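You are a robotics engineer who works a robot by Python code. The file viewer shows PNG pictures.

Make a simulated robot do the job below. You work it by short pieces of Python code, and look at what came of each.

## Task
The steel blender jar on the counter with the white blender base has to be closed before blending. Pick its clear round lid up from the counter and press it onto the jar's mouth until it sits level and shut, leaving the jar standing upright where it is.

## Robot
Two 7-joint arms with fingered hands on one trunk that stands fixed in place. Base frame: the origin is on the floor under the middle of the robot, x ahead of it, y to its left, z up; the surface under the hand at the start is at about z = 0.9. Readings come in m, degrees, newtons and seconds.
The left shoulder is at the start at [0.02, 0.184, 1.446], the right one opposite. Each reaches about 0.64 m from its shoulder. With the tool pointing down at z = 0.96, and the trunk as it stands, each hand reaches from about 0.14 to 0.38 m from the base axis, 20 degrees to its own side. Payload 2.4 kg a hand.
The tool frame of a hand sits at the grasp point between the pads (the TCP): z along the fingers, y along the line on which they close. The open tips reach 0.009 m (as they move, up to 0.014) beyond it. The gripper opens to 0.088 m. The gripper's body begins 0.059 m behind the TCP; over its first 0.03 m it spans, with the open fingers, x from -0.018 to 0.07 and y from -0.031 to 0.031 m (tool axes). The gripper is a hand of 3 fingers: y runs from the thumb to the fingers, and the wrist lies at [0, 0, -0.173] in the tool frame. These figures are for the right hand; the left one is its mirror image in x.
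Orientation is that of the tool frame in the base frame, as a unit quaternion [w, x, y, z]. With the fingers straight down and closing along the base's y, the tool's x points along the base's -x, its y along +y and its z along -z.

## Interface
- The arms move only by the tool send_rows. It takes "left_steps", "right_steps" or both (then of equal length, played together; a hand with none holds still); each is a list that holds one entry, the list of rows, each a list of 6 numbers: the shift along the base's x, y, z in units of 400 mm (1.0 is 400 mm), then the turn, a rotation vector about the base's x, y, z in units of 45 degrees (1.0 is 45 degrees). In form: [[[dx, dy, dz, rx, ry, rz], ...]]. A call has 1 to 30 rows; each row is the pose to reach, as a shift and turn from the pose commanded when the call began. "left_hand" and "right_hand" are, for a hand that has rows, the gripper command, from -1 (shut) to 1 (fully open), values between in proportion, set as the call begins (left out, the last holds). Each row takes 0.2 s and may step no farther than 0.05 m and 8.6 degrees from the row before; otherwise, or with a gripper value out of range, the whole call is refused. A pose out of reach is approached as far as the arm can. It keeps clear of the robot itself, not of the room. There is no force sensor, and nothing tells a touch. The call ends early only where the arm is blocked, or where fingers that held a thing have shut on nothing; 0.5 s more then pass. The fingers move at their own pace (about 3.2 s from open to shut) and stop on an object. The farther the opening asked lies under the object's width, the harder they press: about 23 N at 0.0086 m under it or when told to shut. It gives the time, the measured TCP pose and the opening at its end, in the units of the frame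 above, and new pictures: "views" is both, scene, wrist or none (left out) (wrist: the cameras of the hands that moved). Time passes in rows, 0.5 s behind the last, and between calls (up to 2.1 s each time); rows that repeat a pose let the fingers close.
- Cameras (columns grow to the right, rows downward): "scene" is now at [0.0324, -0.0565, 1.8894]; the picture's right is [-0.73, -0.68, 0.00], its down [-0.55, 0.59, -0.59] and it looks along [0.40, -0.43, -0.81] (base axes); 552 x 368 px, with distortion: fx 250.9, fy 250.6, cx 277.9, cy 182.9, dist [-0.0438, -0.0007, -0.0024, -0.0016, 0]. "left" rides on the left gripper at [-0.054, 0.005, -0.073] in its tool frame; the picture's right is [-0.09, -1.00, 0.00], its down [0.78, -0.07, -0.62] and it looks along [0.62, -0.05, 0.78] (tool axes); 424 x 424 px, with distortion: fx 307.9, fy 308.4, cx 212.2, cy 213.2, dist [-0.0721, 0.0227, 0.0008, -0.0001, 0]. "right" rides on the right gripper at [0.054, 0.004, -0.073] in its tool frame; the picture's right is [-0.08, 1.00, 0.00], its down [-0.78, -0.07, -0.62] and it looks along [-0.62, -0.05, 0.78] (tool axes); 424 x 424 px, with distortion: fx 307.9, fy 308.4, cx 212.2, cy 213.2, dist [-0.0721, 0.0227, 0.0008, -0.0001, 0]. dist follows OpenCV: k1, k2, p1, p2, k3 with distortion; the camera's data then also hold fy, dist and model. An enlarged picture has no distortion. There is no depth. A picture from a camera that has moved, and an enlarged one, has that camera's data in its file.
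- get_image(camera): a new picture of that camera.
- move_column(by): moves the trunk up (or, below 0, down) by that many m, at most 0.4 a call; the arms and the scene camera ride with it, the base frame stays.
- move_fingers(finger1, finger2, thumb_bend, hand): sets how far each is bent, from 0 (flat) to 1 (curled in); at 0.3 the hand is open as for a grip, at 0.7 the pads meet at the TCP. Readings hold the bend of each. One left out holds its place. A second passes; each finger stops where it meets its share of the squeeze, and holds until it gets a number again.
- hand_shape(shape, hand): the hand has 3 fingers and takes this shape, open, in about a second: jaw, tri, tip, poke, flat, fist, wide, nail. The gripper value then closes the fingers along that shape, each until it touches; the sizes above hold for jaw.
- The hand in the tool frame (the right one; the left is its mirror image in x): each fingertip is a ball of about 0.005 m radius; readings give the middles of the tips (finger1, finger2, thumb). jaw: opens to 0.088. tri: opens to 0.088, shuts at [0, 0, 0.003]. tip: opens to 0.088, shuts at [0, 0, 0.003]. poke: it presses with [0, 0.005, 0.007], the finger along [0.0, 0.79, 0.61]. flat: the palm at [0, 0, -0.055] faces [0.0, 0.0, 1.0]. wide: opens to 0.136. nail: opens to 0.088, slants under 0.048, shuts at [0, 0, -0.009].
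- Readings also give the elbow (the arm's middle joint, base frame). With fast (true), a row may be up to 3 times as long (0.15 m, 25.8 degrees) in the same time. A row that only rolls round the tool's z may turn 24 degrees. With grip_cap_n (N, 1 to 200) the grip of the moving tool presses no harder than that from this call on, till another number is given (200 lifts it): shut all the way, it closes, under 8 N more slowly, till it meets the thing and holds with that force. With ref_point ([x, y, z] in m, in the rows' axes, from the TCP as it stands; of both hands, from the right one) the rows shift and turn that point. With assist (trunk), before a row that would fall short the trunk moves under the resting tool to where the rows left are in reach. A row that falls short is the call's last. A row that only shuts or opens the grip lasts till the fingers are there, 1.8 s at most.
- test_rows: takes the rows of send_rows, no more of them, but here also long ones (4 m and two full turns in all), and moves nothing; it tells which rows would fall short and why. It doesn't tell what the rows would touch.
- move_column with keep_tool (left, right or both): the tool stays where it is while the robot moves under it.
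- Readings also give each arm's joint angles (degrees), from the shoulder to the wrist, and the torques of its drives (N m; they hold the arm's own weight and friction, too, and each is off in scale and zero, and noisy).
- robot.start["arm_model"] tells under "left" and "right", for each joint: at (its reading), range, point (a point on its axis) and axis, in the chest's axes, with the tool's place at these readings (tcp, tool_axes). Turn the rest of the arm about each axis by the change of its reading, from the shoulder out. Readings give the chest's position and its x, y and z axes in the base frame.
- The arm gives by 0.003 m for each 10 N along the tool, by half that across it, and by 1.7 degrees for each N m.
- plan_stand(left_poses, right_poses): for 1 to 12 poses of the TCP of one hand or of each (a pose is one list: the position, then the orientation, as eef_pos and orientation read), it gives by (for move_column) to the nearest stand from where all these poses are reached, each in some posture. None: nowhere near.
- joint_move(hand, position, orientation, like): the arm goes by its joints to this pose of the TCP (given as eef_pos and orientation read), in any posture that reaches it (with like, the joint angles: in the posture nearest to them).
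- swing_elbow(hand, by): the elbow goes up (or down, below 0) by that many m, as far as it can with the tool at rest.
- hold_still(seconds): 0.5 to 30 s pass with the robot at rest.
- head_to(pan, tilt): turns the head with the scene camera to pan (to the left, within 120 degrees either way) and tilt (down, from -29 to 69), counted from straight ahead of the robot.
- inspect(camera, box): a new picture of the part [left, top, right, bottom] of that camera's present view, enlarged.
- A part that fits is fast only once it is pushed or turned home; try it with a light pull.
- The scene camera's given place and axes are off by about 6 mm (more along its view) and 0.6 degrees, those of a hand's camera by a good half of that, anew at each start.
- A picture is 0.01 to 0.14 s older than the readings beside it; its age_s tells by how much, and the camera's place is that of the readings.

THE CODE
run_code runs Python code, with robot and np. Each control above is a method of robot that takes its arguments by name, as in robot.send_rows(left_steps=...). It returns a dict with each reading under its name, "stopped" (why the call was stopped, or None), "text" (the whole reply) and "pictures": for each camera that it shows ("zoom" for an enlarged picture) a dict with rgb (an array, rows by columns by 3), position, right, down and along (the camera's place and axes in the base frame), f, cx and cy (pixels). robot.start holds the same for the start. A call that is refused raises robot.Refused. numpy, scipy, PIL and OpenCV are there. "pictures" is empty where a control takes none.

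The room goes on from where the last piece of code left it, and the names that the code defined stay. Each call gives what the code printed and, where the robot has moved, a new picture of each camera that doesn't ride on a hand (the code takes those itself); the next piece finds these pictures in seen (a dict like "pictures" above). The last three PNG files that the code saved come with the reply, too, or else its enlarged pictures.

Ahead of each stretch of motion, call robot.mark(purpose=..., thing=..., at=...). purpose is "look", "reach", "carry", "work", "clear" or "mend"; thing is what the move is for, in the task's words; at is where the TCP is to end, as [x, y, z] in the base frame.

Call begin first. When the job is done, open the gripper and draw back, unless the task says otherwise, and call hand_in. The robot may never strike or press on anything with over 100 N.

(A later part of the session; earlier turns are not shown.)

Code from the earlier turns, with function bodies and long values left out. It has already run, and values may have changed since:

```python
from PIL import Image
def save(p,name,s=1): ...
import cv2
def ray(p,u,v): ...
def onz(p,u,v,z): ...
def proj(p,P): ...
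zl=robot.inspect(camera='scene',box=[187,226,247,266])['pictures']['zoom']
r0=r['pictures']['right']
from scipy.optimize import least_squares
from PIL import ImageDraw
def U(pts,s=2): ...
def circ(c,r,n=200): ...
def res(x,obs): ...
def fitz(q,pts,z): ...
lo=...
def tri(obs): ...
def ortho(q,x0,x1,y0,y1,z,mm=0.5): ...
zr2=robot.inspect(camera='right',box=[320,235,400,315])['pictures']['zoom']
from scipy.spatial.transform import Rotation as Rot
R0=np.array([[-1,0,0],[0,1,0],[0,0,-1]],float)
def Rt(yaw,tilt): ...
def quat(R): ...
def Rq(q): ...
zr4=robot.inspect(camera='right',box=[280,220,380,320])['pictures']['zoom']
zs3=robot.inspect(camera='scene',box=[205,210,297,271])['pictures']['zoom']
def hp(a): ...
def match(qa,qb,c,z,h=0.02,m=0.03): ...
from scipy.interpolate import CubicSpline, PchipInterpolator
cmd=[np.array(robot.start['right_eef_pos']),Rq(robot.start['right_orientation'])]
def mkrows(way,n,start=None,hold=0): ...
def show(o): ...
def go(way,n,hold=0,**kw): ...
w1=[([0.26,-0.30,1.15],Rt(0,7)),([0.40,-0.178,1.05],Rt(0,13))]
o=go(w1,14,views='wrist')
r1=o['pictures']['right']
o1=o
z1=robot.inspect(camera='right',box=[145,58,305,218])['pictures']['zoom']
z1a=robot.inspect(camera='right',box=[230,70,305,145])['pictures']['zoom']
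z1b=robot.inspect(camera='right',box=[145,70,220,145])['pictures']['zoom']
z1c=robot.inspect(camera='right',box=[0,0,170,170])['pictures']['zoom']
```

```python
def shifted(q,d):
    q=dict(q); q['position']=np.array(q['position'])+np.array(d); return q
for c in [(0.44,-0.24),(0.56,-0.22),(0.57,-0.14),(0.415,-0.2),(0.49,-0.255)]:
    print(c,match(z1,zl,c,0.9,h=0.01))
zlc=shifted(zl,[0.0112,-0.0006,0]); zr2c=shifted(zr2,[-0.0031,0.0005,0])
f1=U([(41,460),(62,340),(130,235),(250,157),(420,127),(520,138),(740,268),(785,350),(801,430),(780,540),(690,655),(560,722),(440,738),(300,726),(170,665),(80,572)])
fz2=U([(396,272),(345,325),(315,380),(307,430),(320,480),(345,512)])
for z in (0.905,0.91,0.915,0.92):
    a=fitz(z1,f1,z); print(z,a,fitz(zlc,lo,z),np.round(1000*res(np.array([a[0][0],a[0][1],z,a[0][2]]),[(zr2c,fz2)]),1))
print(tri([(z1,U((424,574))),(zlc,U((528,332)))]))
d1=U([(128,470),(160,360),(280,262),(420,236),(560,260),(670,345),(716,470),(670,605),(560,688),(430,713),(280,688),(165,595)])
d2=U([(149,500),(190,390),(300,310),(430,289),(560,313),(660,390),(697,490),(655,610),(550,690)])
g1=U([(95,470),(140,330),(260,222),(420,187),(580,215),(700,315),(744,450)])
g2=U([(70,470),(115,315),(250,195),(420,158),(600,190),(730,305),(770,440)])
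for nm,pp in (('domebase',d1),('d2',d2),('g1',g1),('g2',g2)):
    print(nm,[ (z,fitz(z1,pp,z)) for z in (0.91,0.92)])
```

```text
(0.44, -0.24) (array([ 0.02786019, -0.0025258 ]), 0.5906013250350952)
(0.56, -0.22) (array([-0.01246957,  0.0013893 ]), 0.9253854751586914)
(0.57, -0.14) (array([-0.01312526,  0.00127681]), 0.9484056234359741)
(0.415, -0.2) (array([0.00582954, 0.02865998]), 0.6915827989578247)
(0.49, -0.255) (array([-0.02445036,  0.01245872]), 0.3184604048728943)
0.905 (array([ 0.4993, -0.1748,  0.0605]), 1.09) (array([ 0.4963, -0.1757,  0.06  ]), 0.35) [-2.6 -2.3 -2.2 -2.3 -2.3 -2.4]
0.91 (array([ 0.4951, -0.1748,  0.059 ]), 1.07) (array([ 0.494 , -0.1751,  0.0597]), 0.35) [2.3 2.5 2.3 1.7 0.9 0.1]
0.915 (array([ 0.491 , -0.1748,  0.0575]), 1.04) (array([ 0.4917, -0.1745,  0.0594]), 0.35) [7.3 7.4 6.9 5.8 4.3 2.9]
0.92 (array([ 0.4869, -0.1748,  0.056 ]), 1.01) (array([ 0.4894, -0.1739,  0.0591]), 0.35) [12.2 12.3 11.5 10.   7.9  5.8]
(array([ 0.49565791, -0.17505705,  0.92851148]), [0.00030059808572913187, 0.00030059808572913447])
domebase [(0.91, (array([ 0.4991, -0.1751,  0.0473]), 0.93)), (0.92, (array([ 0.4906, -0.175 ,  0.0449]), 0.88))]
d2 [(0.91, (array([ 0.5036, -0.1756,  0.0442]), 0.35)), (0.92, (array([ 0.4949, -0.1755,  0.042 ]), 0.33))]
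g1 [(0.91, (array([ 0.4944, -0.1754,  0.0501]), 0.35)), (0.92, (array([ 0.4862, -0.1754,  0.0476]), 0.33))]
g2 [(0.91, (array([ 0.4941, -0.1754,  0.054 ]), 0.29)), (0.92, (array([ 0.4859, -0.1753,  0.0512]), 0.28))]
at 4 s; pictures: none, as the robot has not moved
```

```python
robot.mark(purpose='reach',thing='clear round lid',at=[0.40,-0.178,1.05])
o=robot.move_column(by=-0.35,keep_tool='right'); show(o); print(o['text'][-300:])
ps=robot.get_image(camera='scene')['pictures']['scene']
def zoomat(cam,P,w,pic=None):
    pic=pic or robot.get_image(camera=cam)['pictures'][cam]
    u,v=proj(pic,P)[0]; H,W=pic['rgb'].shape[:2]; h=w*H/W
    l=int(np.clip(u-w/2,0,W-w)); t=int(np.clip(v-h/2,0,H-h))
    return robot.inspect(camera=cam,box=[l,t,l+int(w),t+int(h)])['pictures']['zoom']
za=zoomat('scene',[0.41,-0.178,1.05],120,ps); save(za,'a.png',2)
zb=zoomat('scene',[0.273,-0.408,1.02],120,ps); save(zb,'b.png',2)
```

```text
stopped None pos [0.4002, -0.1783, 1.05] z [ 0.219 -0.004 -0.976] y [ 0.002  1.    -0.004] open 0.1358 
 tips [[0.0075, 0.0729, -0.0135], [-0.0082, 0.0731, -0.0132], [0.0002, -0.0733, -0.0145]] [0.0, 0.0, 0.0] 
 q [143.2, 27.3, 35.6, 90.0, -50.1, -63.5, -54.5] tau [5.37, -1.52, 1.69, -1.12, -0.12, 0.12, 0.07] elbow [0.1668, -0.2793, 1.258] chest [-0.0001, 0.0007, 1.0974]
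right_joint torques: [5.37, -1.52, 1.69, -1.12, -0.12, 0.12, 0.07]
right_elbow: [0.1668, -0.2793, 1.258]
trunk travel left (down, up): [-0.309, 0.521]
chest position: [-0.0001, 0.0007, 1.0974]
chest axes: [[1.0, 0.0, -0.0003], [0.0, 1.0, 0.0001], [0.0003, -0.0001, 1.0]]
head pan, tilt: [-47.3, 54.0]
at 10 s; pictures: scene, a.png, b.png
```

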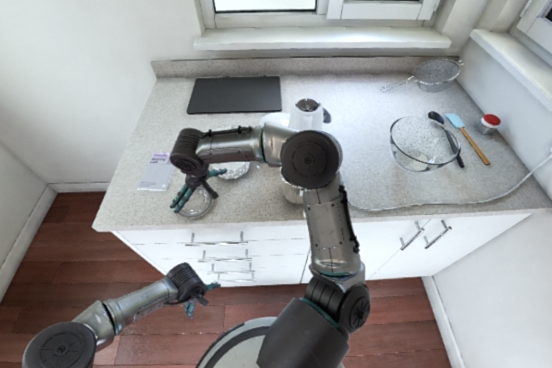

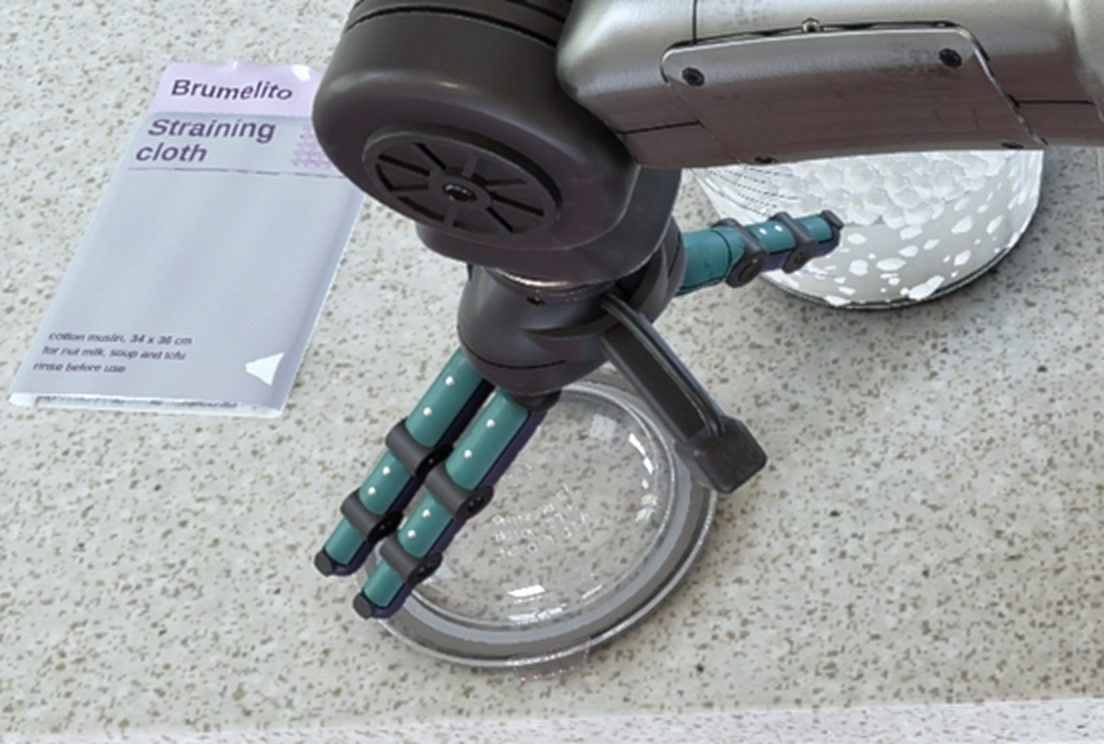

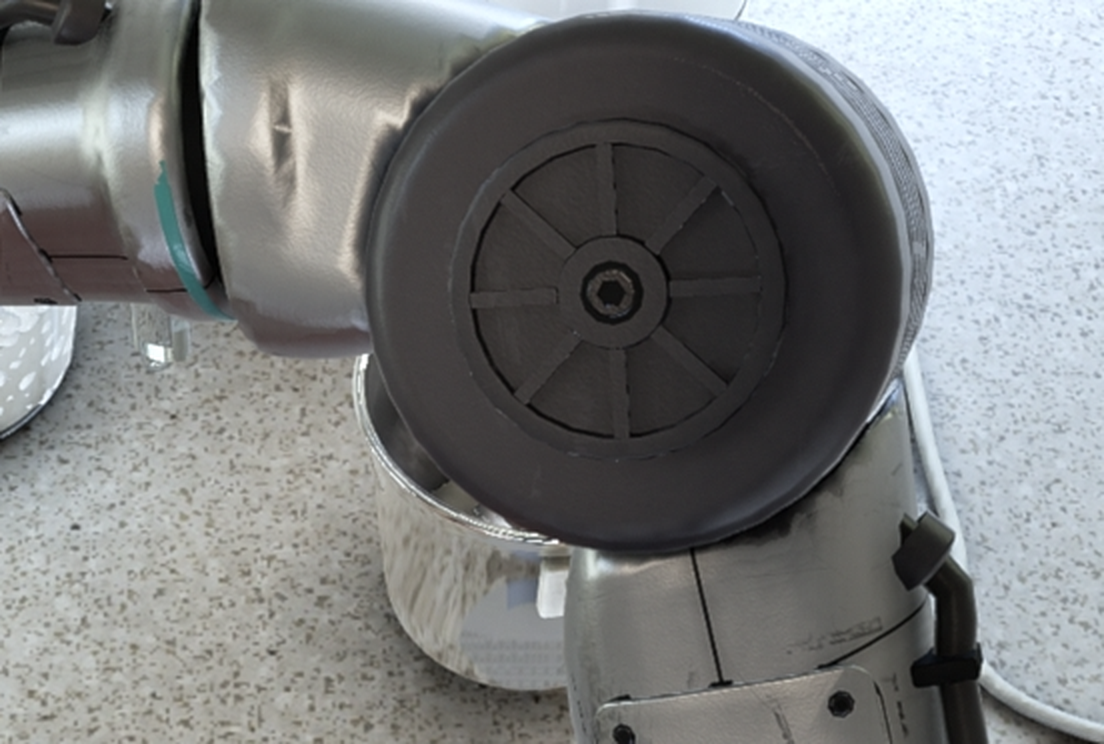

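```python
def toolpt(q,uv,pos,R,x):
    o_,d=ray(q,*uv); o_=R.T@(o_-np.array(pos)); d=R.T@d; return (o_+d*(x-o_[0])/d[0]).round(4)
p0=robot.start['right_eef_pos']
print('jaw f1',[toolpt(r0,U(a),p0,R0,x) for a,x in (((825,460),0.017),((803,347),0.0158))])
print('jaw th',[toolpt(r0,U(a),p0,R0,x) for a,x in (((88,557),0.009),((98,437),0.008))])
Rn=Rq(o['right_orientation']); pn=np.array(o['right_eef_pos'])
print('wide th',toolpt(r1,U((5,595)),o1['right_eef_pos'],Rq(o1['right_orientation']),0.009))
tips=np.array(o['right_fingertips'])@Rn.T+pn
print((proj(za,tips)+0.5)*2)
zac=shifted(za,[0.006,0,0]); print((proj(zac,tips)+0.5)*2)
for q in (za,zac):
  print('wide f1',[toolpt(q,U(a),pn,Rn,x) for a,x in (((480,502),0.017),((428,567),0.0158),((375,603),0.008))])
  print('wide th',[toolpt(q,U(a),pn,Rn,x) for a,x in (((746,268),0.009),((797,257),0.008),((828,232),0.0))])
zh=zoomat('scene',[0.275,-0.022,0.86],70,ps); save(zh,'a.png',2)
```

```text
jaw f1 [array([ 0.017 ,  0.0343, -0.0356]), array([ 0.0158,  0.0422, -0.0161])]
jaw th [array([ 0.009 , -0.0349, -0.0346]), array([ 0.008 , -0.0434, -0.0135])]
wide th [ 0.009  -0.04   -0.0372]
[[357.66355749 575.06784988]
 [316.98194182 531.93091749]
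 [803.43417269 210.53598549]]
[[371.75527069 589.69374533]
 [330.80747926 546.27659058]
 [817.81314535 222.225614  ]]
wide f1 [array([ 0.017 ,  0.0421, -0.0259]), array([ 0.0158,  0.0594, -0.0105]), array([0.008 , 0.0727, 0.0056])]
wide th [array([ 0.009 , -0.047 , -0.0256]), array([ 0.008 , -0.0643, -0.0096]), array([ 0.    , -0.0816,  0.0074])]
wide f1 [array([ 0.017 ,  0.044 , -0.0379]), array([ 0.0158,  0.0609, -0.0228]), array([ 0.008 ,  0.0738, -0.0066])]
wide th [array([ 0.009 , -0.043 , -0.0372]), array([ 0.008 , -0.0599, -0.0215]), array([ 0.    , -0.0769, -0.0044])]
at 10 s; pictures: a.png
```

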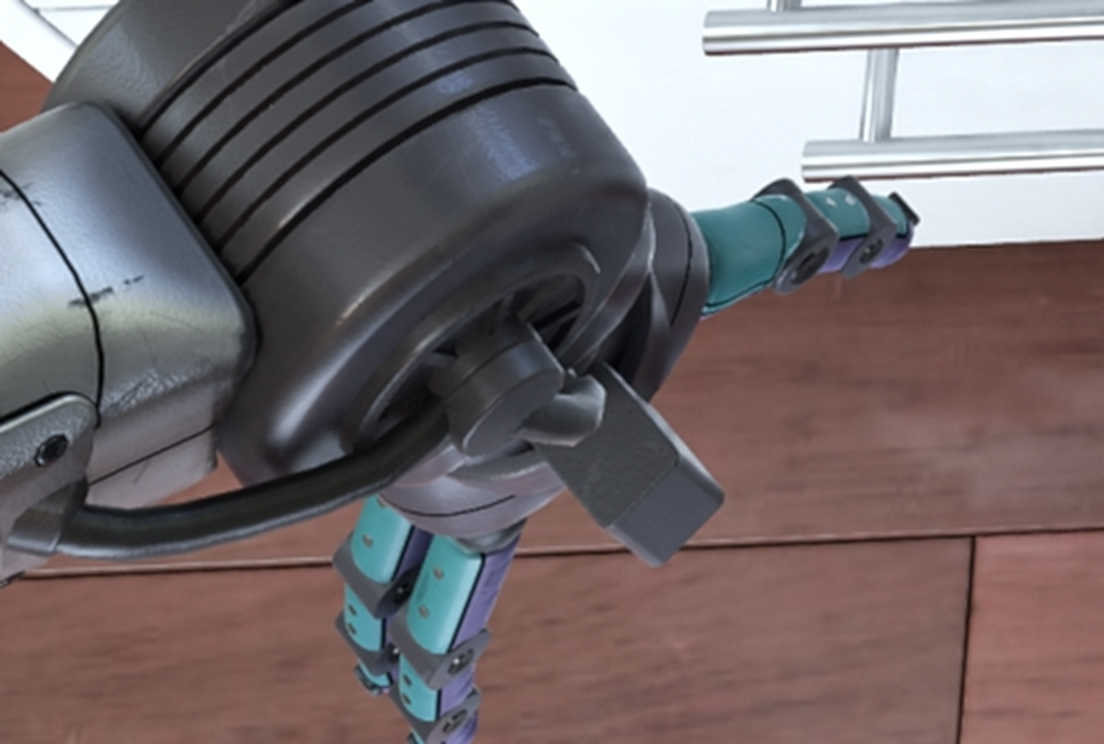

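```python
def mosaic(cam,box,step=70,scale=None):
    # stitch enlarged tiles into one undistorted picture
    tiles=[]
    for t in range(box[1],box[3],step-8):
        for l in range(box[0],box[2],step-8):
            l2=min(l,424-step); t2=min(t,424-step)
            tiles.append(robot.inspect(camera=cam,box=[l2,t2,l2+step,t2+step])['pictures']['zoom'])
    f=scale or np.mean([q['f'] for q in tiles])
    x0=min(-q['cx']/q['f'] for q in tiles); x1=max((q['rgb'].shape[1]-q['cx'])/q['f'] for q in tiles)
    y0=min(-q['cy']/q['f'] for q in tiles); y1=max((q['rgb'].shape[0]-q['cy'])/q['f'] for q in tiles)
    W=int((x1-x0)*f);H=int((y1-y0)*f); acc=np.zeros((H,W,3),np.float32); wt=np.zeros((H,W),np.float32)
    for q in tiles:
        k=f/q['f']; M=np.array([[k,0,-x0*f-k*q['cx']],[0,k,-y0*f-k*q['cy']]])
        h,w=q['rgb'].shape[:2]; m=np.minimum.outer(np.minimum(np.arange(h),np.arange(h)[::-1]),np.minimum(np.arange(w),np.arange(w)[::-1])).astype(np.float32)
        m=cv2.warpAffine(np.maximum(m-1,0),M,(W,H)); acc+=cv2.warpAffine(np.asarray(q['rgb']).astype(np.float32),M,(W,H),flags=cv2.INTER_CUBIC)*m[...,None]; wt+=m
    out=dict(tiles[0]); out.update(rgb=np.clip(acc/np.maximum(wt,1e-6)[...,None],0,255).astype(np.uint8),f=f,cx=-x0*f,cy=-y0*f)
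    return out
m1=mosaic('right',[135,70,290,190])
save(m1,'a.png',1.5); print(m1['rgb'].shape)
q=robot.inspect(camera='right',box=[232,130,302,200])['pictures']['zoom']; save(q,'b.png',2.5)
q=robot.inspect(camera='right',box=[148,130,218,200])['pictures']['zoom']; save(q,'c.png',2.5)
```

```text
(801, 1176, 3)
at 10 s; pictures: a.png, b.png, c.png
```

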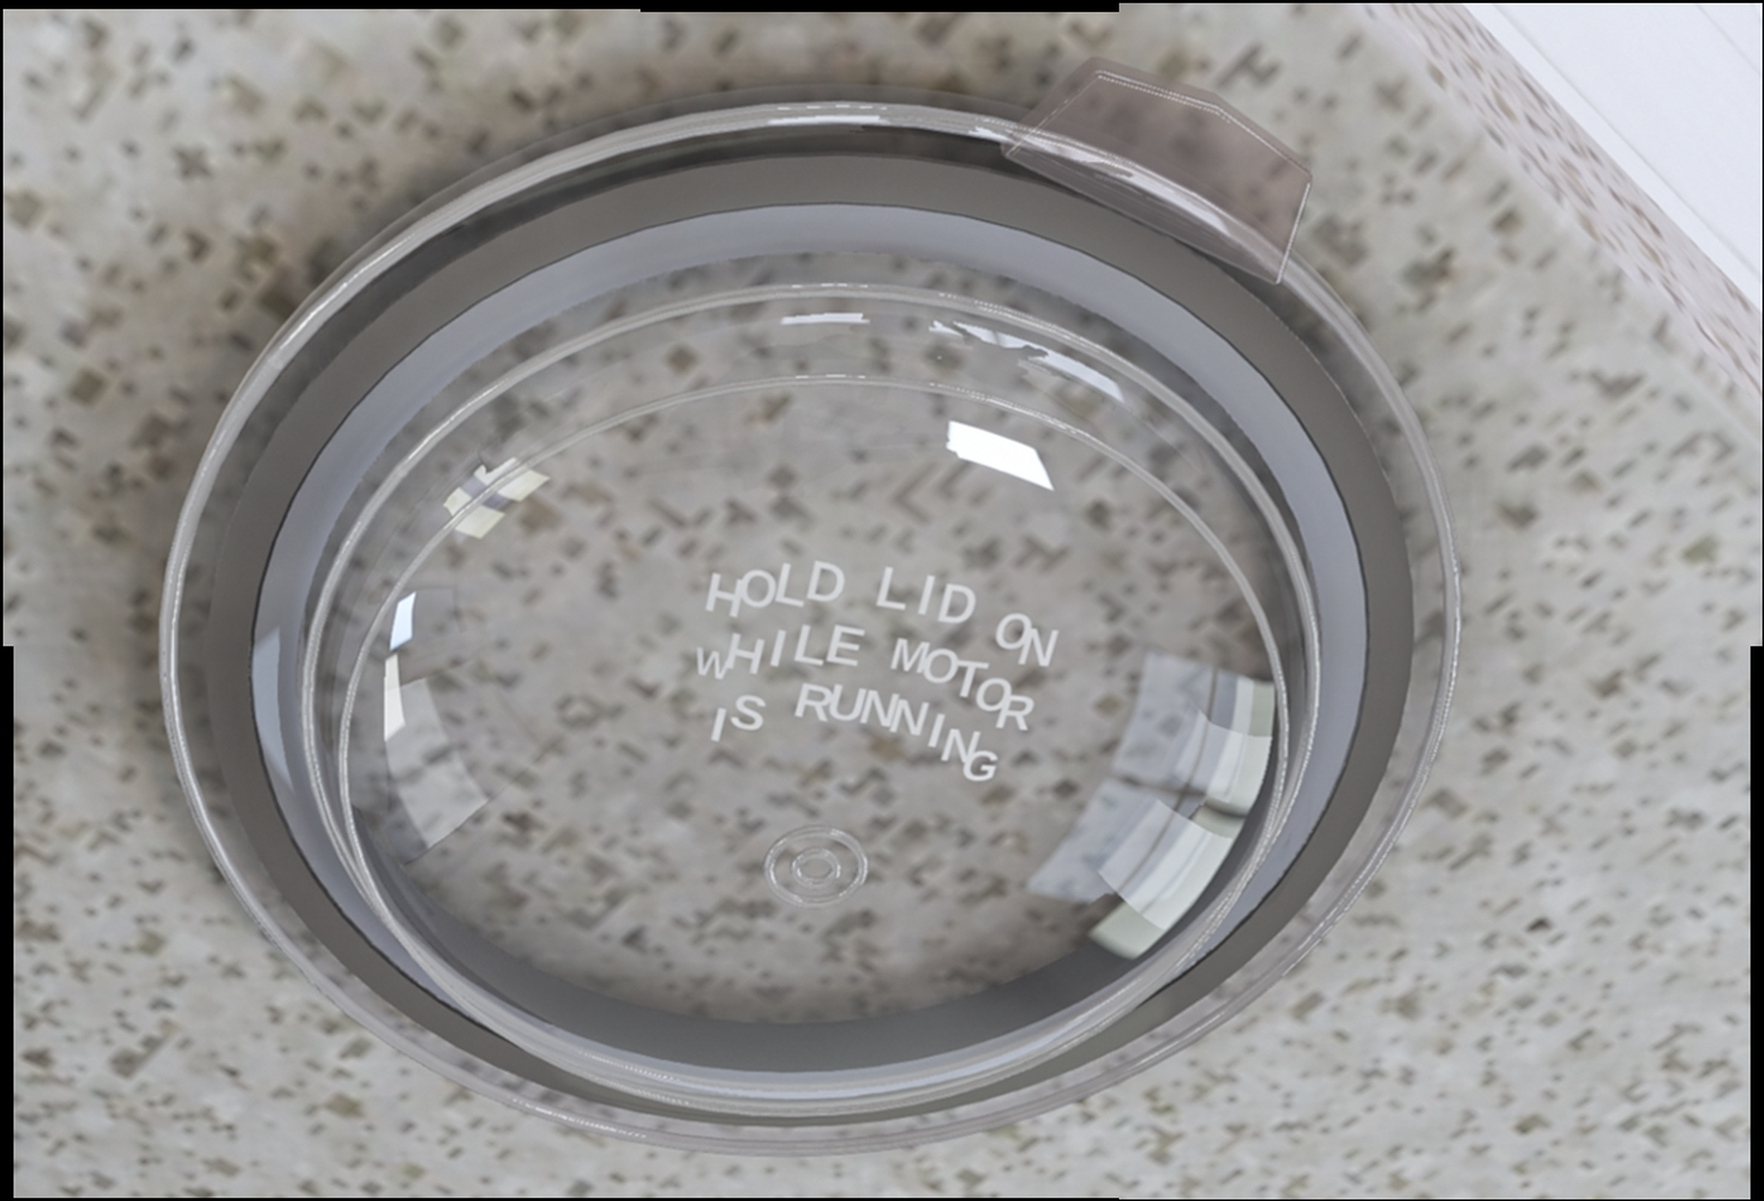

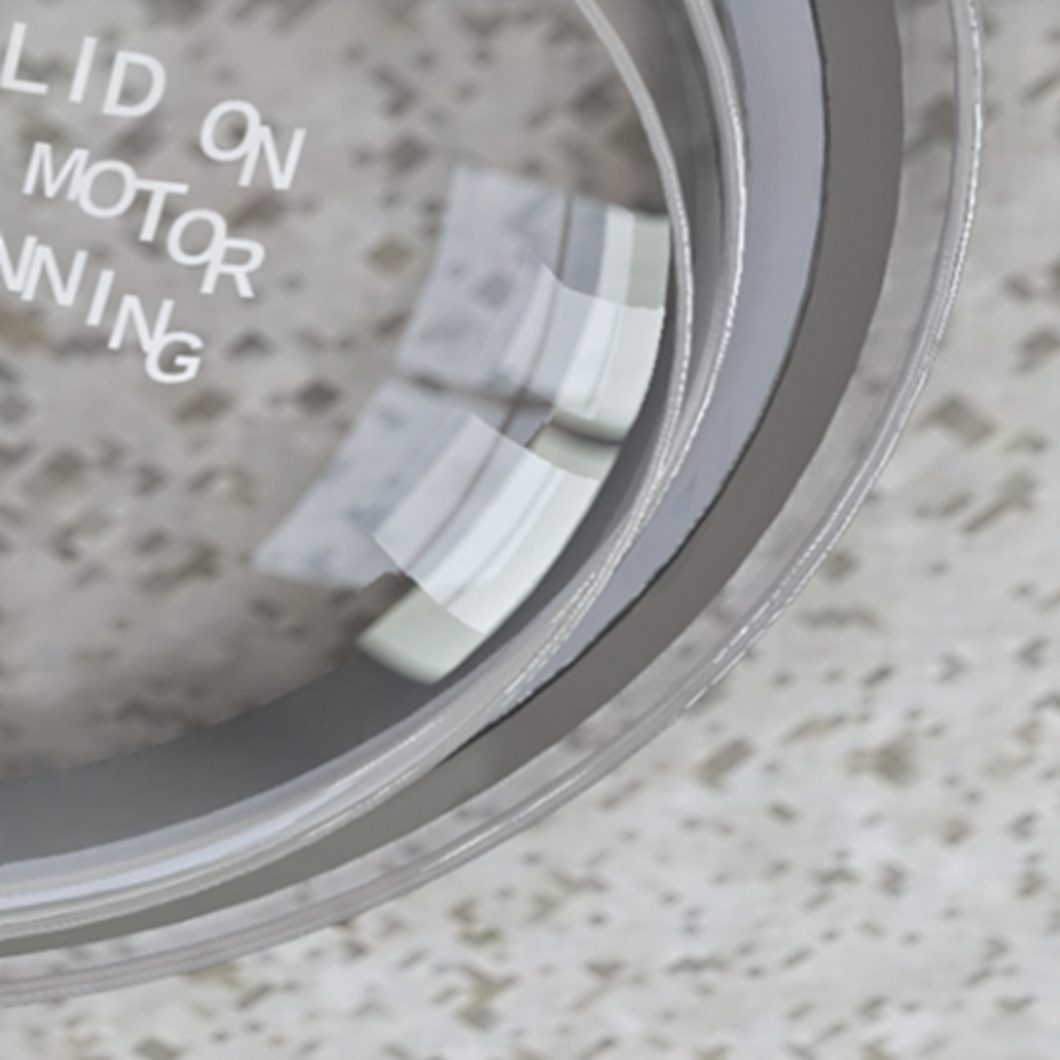

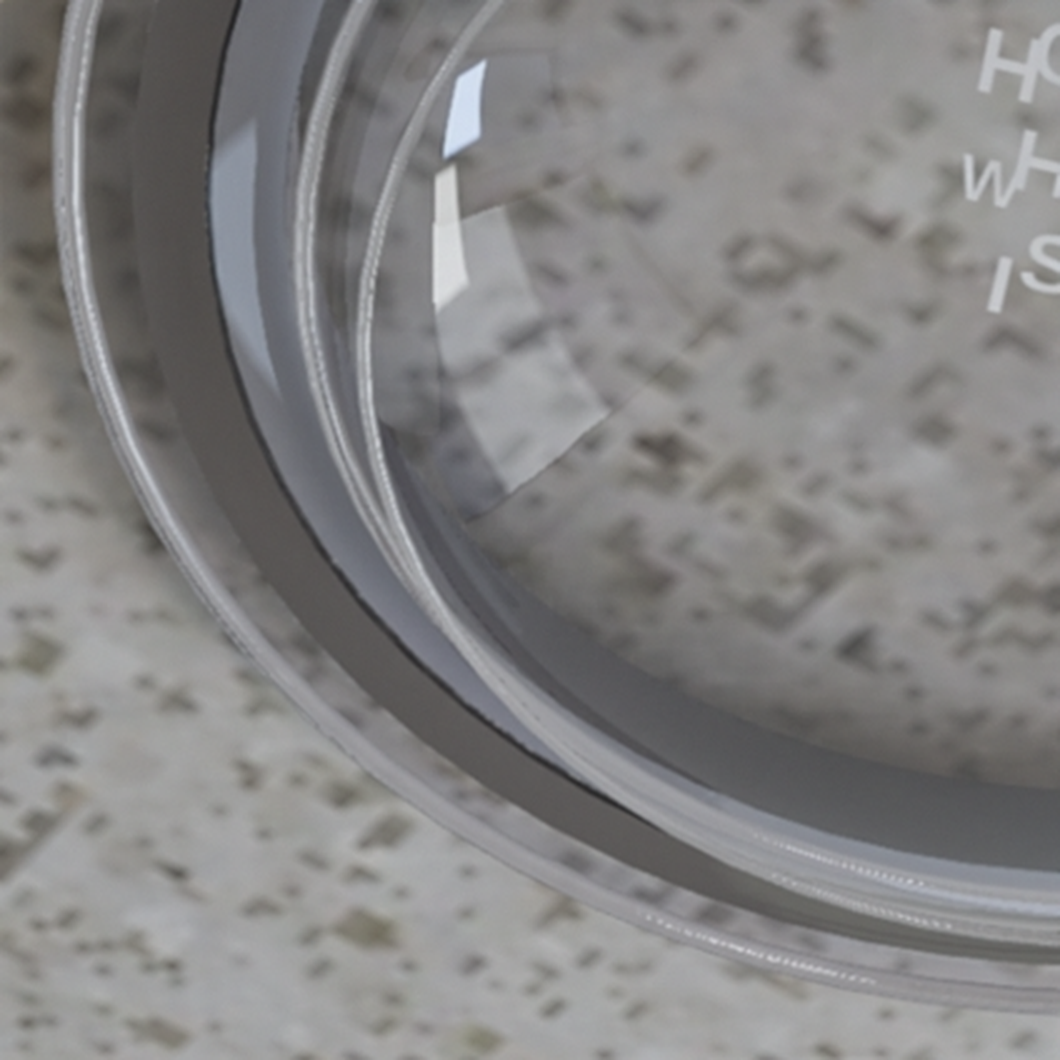

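```python
rings={'flangetop':[(168,640),(205,460),(350,272),(550,158),(830,113),(1380,368),(1453,600),(1400,820),(1260,990),(1050,1105),(800,1145),(560,1115),(350,990),(220,835)],
'flangebot':[(850,83),(700,96),(550,137),(430,196),(950,88)],
'g2':[(208,640),(260,440),(400,280),(600,183),(830,155),(1080,187),(1320,345),(1412,600),(1330,860),(1100,1058),(800,1125),(500,1062),(300,900)],
'g1':[(252,650),(320,425),(500,272),(830,203),(1100,250),(1290,400),(1364,620),(1300,840),(1200,950),(480,1025),(320,870)],
'gin':[(830,250),(650,275),(500,345),(380,460),(1050,280),(1200,375),(1290,500)],
'd1':[(308,700),(370,500),(550,342),(830,291),(1100,348),(1260,490),(1313,680),(1270,845),(820,1085),(640,1062),(1000,1060),(345,850)],
'd2':[(343,750),(400,590),(560,437),(830,378),(1050,420),(1215,540),(1283,730),(1240,890),(820,1105),(640,1087),(1000,1080),(365,870)],
'plugin':[(830,1023),(650,1000),(520,940),(1000,993),(1090,945)]}
for k,v in rings.items():
    pp=U(v,1.5)
    s_=least_squares(lambda x:res(np.array([0.495,x[0],x[1],x[2]]),[(m1,pp)]),[-0.175,0.91,0.05]); print(k,s_.x.round(4),round(np.std(s_.fun)*1000,2))
s_=least_squares(lambda x:res(np.array([0.495,-0.1754,x[0],0.0588]),[(m1,U(rings['flangebot'],1.5))]),[0.91]); print(s_.x)
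print([onz(m1,*U((816,867),1.5),z).round(4) for z in (0.925,0.93)])
for tilt in (6,8,10,12,13,14):
    t=robot.test_rows(right_steps=[mkrows([([0.487,-0.1754,0.96],Rt(0,tilt)),([0.495,-0.1754,0.918],Rt(0,tilt))],12)]); print(tilt,t['text'][:330])
```

```text
flangetop [-0.1749  0.9098  0.0582] 0.56
flangebot [-0.1746  0.9117  0.0611] 0.03
g2 [-0.1751  0.9093  0.0549] 0.51
g1 [-0.1756  0.909   0.0508] 0.46
gin [-0.1748  0.9084  0.0461] 0.19
d1 [-0.1751  0.913   0.0455] 0.56
d2 [-0.1752  0.9197  0.0418] 0.4
plugin [-0.1735  0.9079  0.0416] 0.23
[0.90723261]
[array([ 0.4991, -0.1754,  0.925 ]), array([ 0.4946, -0.1754,  0.93  ])]
6 every row is in reach
right fingertips at the last pose, as now bent (base frame): [[0.485, -0.103, 0.929], [0.501, -0.103, 0.931], [0.493, -0.249, 0.932]]
8 every row is in reach
right fingertips at the last pose, as now bent (base frame): [[0.485, -0.103, 0.929], [0.501, -0.103, 0.931], [0.493, -0.249, 0.932]]
10 every row is in reach
right fingertips at the last pose, as now bent (base frame): [[0.484, -0.103, 0.929], [0.5, -0.103, 0.931], [0.492, -0.249, 0.932]]
12 every row is in reach
right fingertips at the last pose, as now bent (base frame): [[0.484, -0.103, 0.928], [0.5, -0.103, 0.932], [0.492, -0.249, 0.932]]
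13 every row is in reach
right fingertips at the last pose, as now bent (base frame): [[0.484, -0.103, 0.928], [0.499, -0.103, 0.932], [0.491, -0.249, 0.932]]
14 every row is in reach
right fingertips at the last pose, as now bent (base frame): [[0.484, -0.103, 0.928], [0.499, -0.103, 0.932], [0.491, -0.249, 0.932]]
at 10 s; pictures: scene
```

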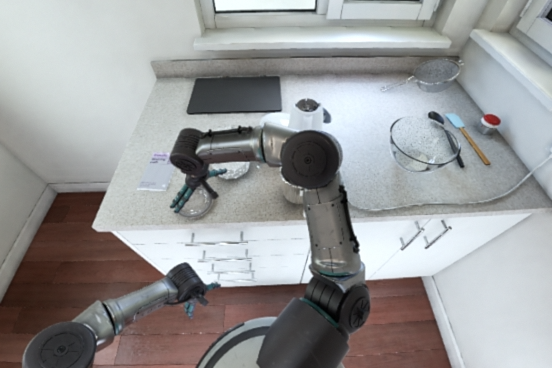

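```python
robot.mark(purpose='reach',thing='clear round lid',at=[0.492,-0.1754,0.945])
o=go([([0.465,-0.176,1.0],Rt(0,9)),([0.492,-0.1754,0.945],Rt(0,7))],10,right_hand=0.54,views='wrist')
o2=o; r2=o['pictures']['right']; save(r2,'a.png',2)
m2=mosaic('right',[0,0,424,340],step=140); save(m2,'b.png',1); print(m2['rgb'].shape)
zs=zoomat('scene',[0.495,-0.175,0.93],90); save(zs,'c.png',2)
```

```text
stopped None pos [0.4911, -0.1761, 0.9443] z [ 0.126 -0.    -0.992] y [0.002 1.    0.   ] open 0.1054 
 tips [[0.0091, 0.058, -0.0018], [-0.0083, 0.0583, -0.0018], [-0.0003, -0.0585, -0.0017]] [0.18, 0.18, 0.1] 
 q [107.3, 11.3, 39.0, 40.2, -43.7, -69.6, -74.5] tau [8.42, 0.4, 1.0, -1.19, -0.06, 0.1, 0.05] elbow [0.2549, -0.2159, 1.1496] chest [-0.0001, 0.0007, 1.0975]
(1218, 1282, 3)
at 12 s; pictures: scene, a.png, b.png, c.png
```

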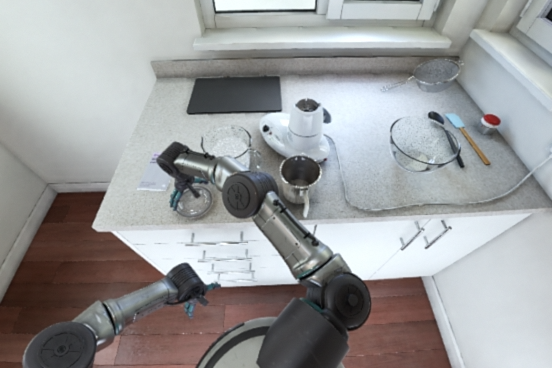

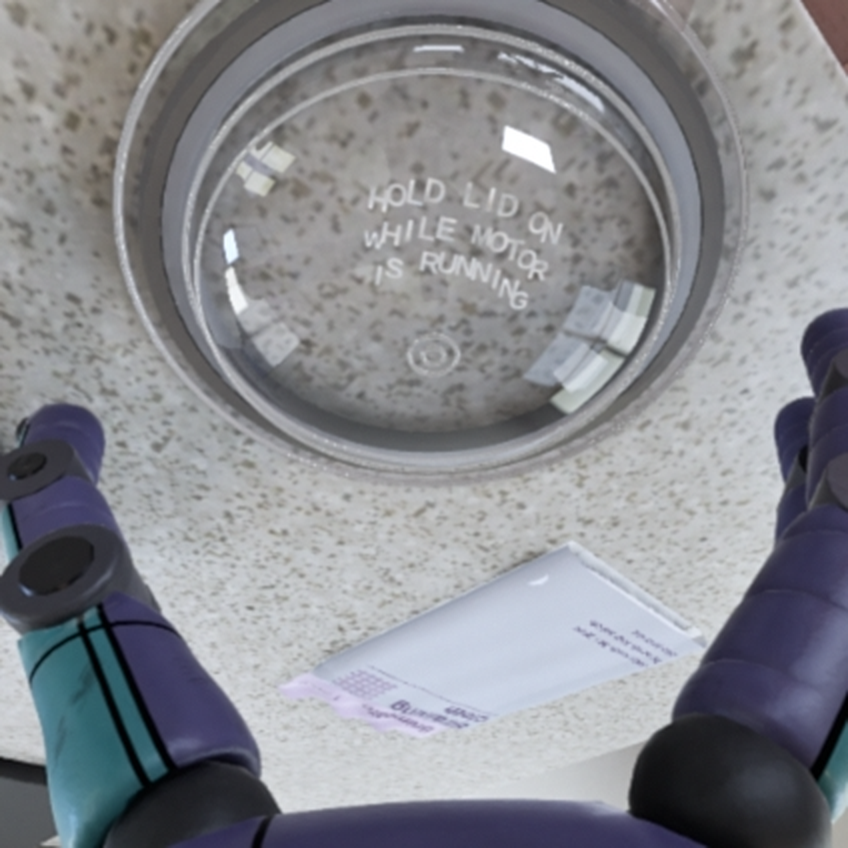

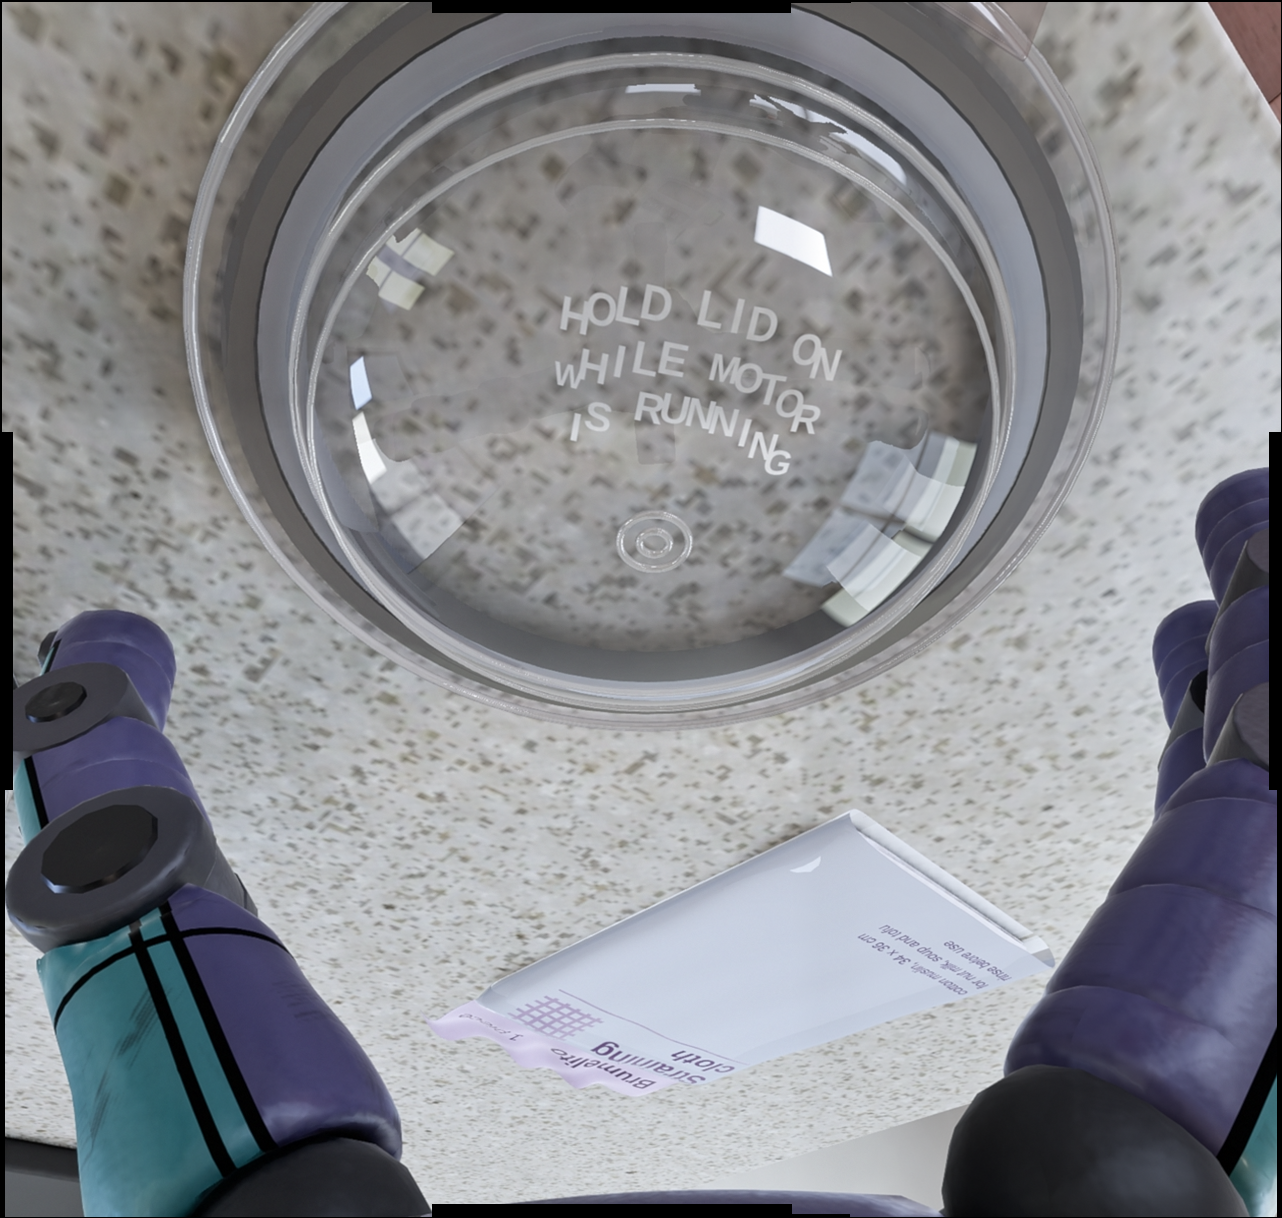

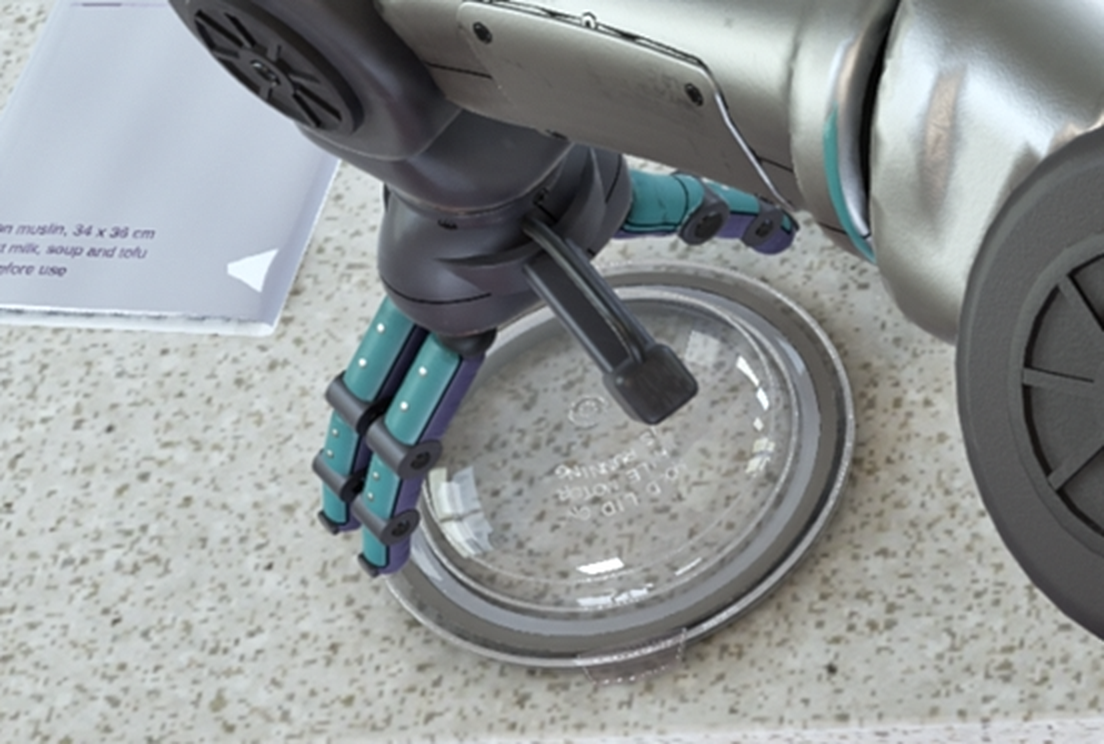

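```python
rings2={'flangetop':[(191,310),(215,150),(305,20),(1030,55),(1095,170),(1115,300),(1085,460),(990,600),(840,695),(650,722),(450,695),(290,580),(210,430)],
'g1':[(258,330),(290,170),(400,40),(900,35),(1010,150),(1053,320),(1020,485),(945,595),(360,610),(285,470)],
'd1':[(296,380),(340,215),(470,100),(660,60),(850,105),(965,210),(1011,380),(995,470),(650,686)],
'd2':[(312,430),(360,280),(490,160),(660,123),(830,162),(945,260),(997,420),(960,545),(650,705),(500,680),(800,680),(345,540)]}
for k in rings2:
    a=U(rings[k],1.5); b=np.array(rings2[k],float)
    s_=least_squares(res,[0.495,-0.175,0.91,0.05],args=([(m1,a),(m2,b)],)); print(k,s_.x.round(4),round(np.std(s_.fun)*1000,2))
print('logo',tri([(m1,U((816,867),1.5)),(m2,(654,541))]))
for c in [(0.50,-0.25),(0.56,-0.23),(0.57,-0.13),(0.53,-0.10),(0.48,-0.248)]:
    d,cc=match(m2,r1,c,0.9,h=0.012,m=0.01); 
    P,e=tri([(m2,proj(m2,[*c,0.9])[0]),(r1,proj(r1,[*(c+d),0.9])[0])])
    print(c,d.round(4),round(cc,2),P.round(4),np.round(e,4))
def overlay(q,name,curves=(),balls=(),s=1):
    im=Image.fromarray(np.asarray(q['rgb']).astype(np.uint8)); im=im.resize((int(im.width*s),int(im.height*s)),Image.LANCZOS); d=ImageDraw.Draw(im)
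    for c in curves:
        for u,v in (proj(q,c)+0.5)*s-0.5: d.ellipse([u-1,v-1,u+1,v+1],fill=(255,0,0))
    for P,rr in balls:
        w=P-q['position']; w/=np.linalg.norm(w); a=np.cross(w,[0,0,1]); a/=np.linalg.norm(a); b=np.cross(w,a); t=np.linspace(0,6.28,40)[:,None]
        for u,v in (proj(q,P+rr*(np.cos(t)*a+np.sin(t)*b))+0.5)*s-0.5: d.ellipse([u-1,v-1,u+1,v+1],fill=(255,255,0))
    im.save(name)
def tipsw(o): return np.array(o['right_fingertips'])@Rq(o['right_orientation']).T+np.array(o['right_eef_pos'])
tt=np.array([[0.008,0.0582,-0.0016],[-0.008,0.0582,-0.0016],[0,-0.0585,-0.002]])@Rq(o2['right_orientation']).T+np.array(o2['right_eef_pos'])
overlay(m2,'a.png',balls=[(t,0.0053) for t in tt])
zj2=zoomat('scene',[0.273,-0.408,1.0],92); save(zj2,'b.png',2)
zs4=zoomat('scene',[0.42,-0.26,0.9],92)
ps2=robot.get_image(camera='scene')['pictures']['scene']
```

```text
flangetop [ 0.4957 -0.1754  0.9092  0.0583] 0.78
g1 [ 0.4938 -0.1755  0.9111  0.0505] 0.89
d1 [ 0.4962 -0.1754  0.911   0.0458] 0.68
d2 [ 0.4966 -0.1754  0.9175  0.0421] 0.45
logo (array([ 0.48685009, -0.17541068,  0.93857952]), [6.560293826989522e-05, 6.560293826997426e-05])
(0.5, -0.25) [0.0002 0.0016] 0.64 [ 0.4973 -0.2471  0.9038] [0.0002 0.0002]
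(0.56, -0.23) [0.0005 0.0003] 0.88 [ 0.5589 -0.2294  0.9012] [0.0002 0.0002]
(0.57, -0.13) [0.0005 0.0005] 0.9 [ 0.5738 -0.1289  0.8971] [0.0001 0.0001]
(0.53, -0.1) [0.0006 0.0005] 0.23 [ 0.5311 -0.0993  0.8991] [0.0002 0.0002]
(0.48, -0.248) [-0.0018 -0.0028] 0.3 [ 0.4839 -0.2538  0.8916] [0.0001 0.0001]
at 12 s; pictures: a.png, b.png
```

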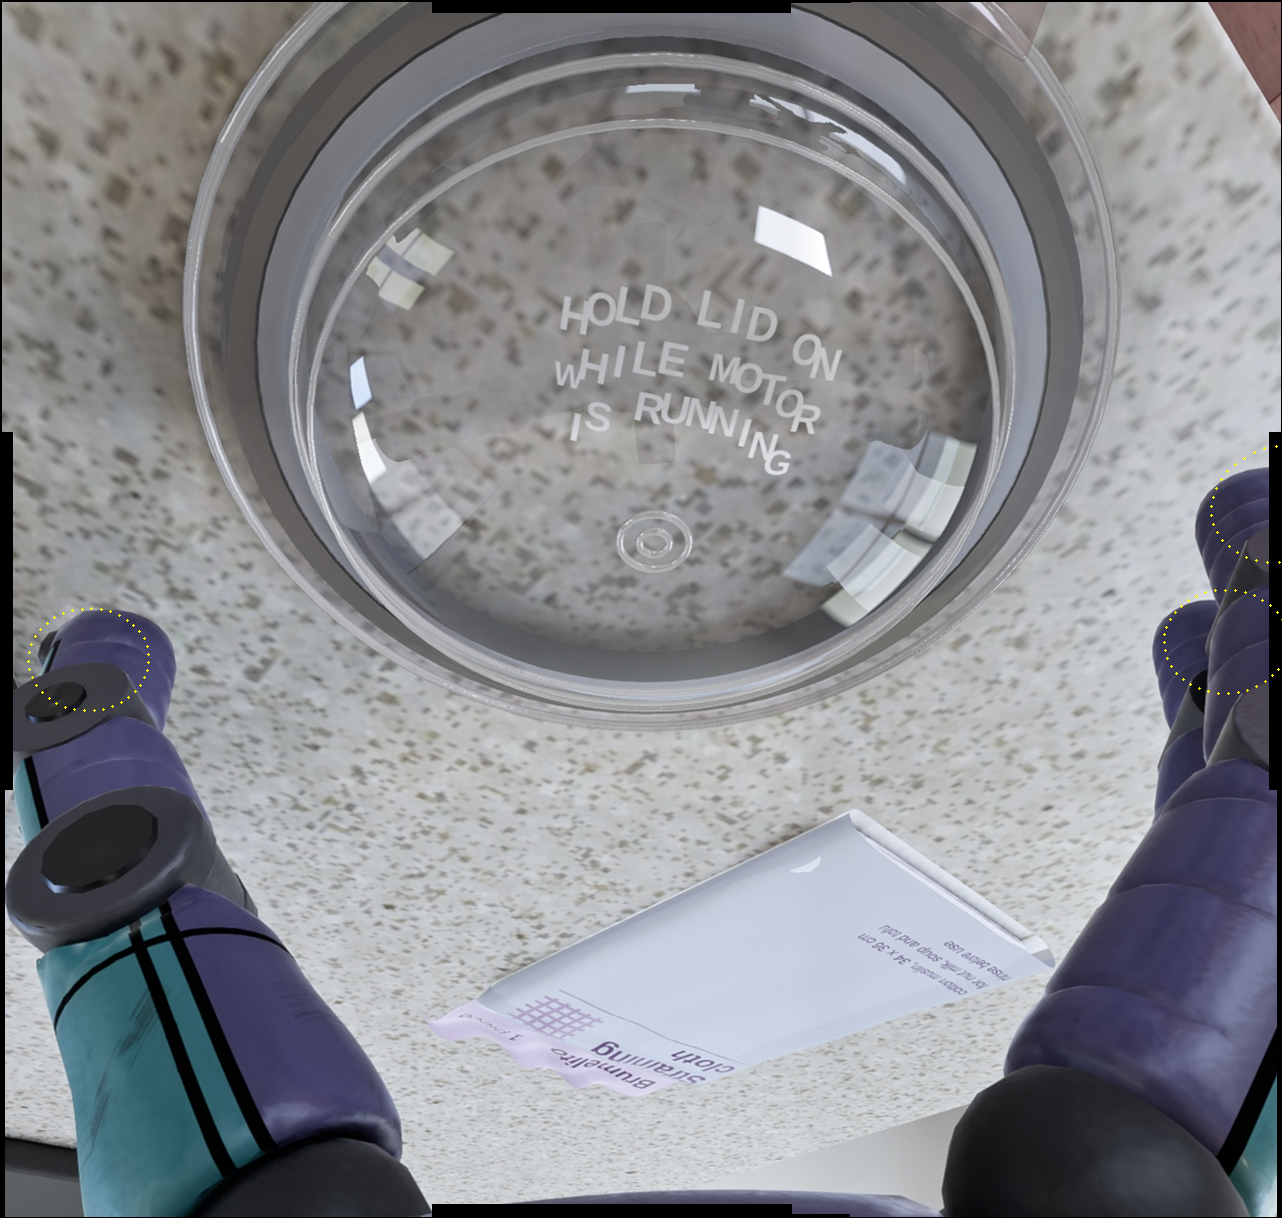

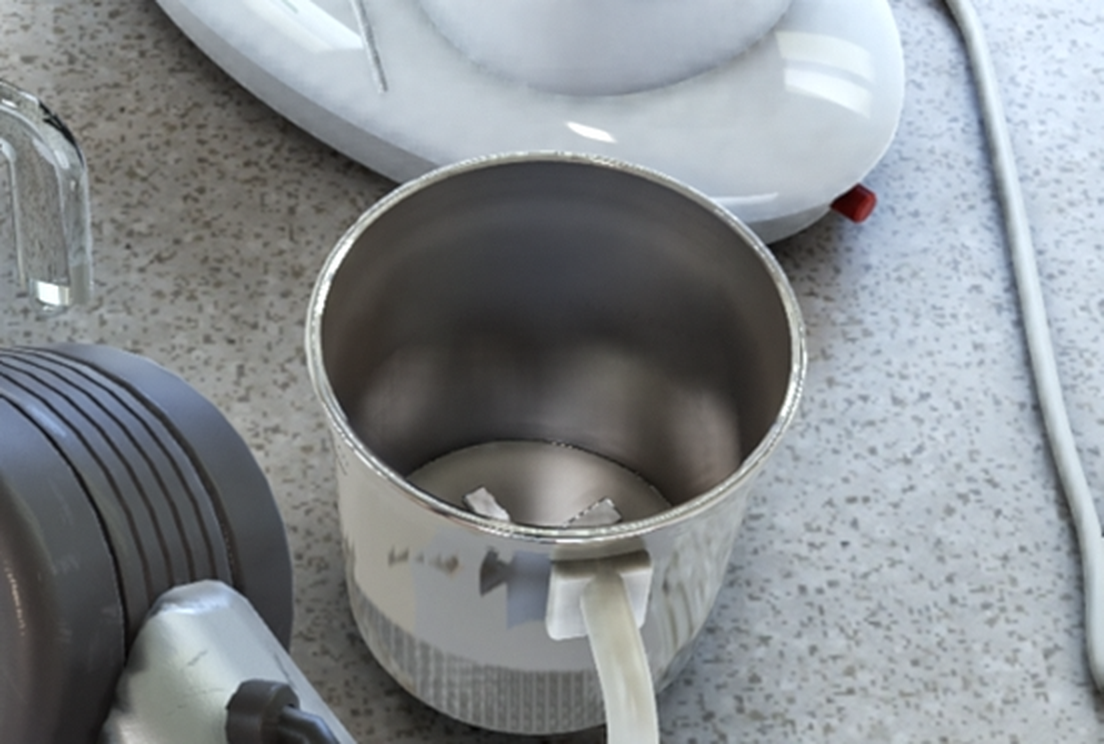

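```python
robot.mark(purpose='reach',thing='clear round lid',at=[0.495,-0.1752,0.9185])
o=go([([0.495,-0.1752,0.9185],Rt(0,7))],4)
o=go([([0.495,-0.1752,0.9185],Rt(0,7))],1,right_hand=-1,grip_cap_n=12,views='wrist')
o3=o; r3=o['pictures']['right']; save(r3,'a.png',2); print(tipsw(o).round(4)); print(o['text'][-300:])
zs=zoomat('scene',[0.495,-0.175,0.93],90); save(zs,'c.png',2)
```

```text
stopped None pos [0.4941, -0.1752, 0.9162] z [ 0.126 -0.    -0.992] y [0.004 1.    0.   ] open 0.1054 
 tips [[0.0091, 0.058, -0.0018], [-0.0083, 0.0583, -0.0018], [-0.0003, -0.0585, -0.0017]] [0.18, 0.18, 0.1] 
 q [103.1, 10.4, 38.5, 37.8, -43.6, -67.0, -75.1] tau [7.87, -0.31, 1.09, -1.39, -0.01, 0.07, 0.01] elbow [0.2595, -0.2118, 1.1319] chest [0.0, 0.0007, 1.0975]
stopped None pos [0.4938, -0.1748, 0.9192] z [ 0.128  0.002 -0.992] y [0.006 1.    0.002] open 0.0822 
 tips [[0.009, 0.0441, 0.0027], [-0.008, 0.0443, 0.005], [-0.0006, -0.0502, 0.0027]] [0.35, 0.35, 0.3] 
 q [103.3, 10.5, 38.6, 37.9, -43.5, -67.1, -75.1] tau [6.12, -0.14, 0.43, -0.49, -0.18, -0.02, -0.03] elbow [0.2571, -0.2122, 1.1307] chest [-0.0004, 0.0009, 1.0975]
[[ 0.4855 -0.1306  0.9155]
 [ 0.5026 -0.1305  0.9154]
 [ 0.4944 -0.225   0.9165]]
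elbow: [0.2571, -0.2122, 1.1307]
right joints allow a turn about the tool's z of: [260.0, -100.0]
trunk travel left (down, up): [-0.309, 0.521]
chest position: [-0.0004, 0.0009, 1.0975]
chest axes: [[1.0, -0.0001, 0.0001], [0.0001, 1.0, -0.0001], [-0.0001, 0.0001, 1.0]]
head pan, tilt: [-47.3, 54.0]
at 16 s; pictures: scene, a.png, c.png
```

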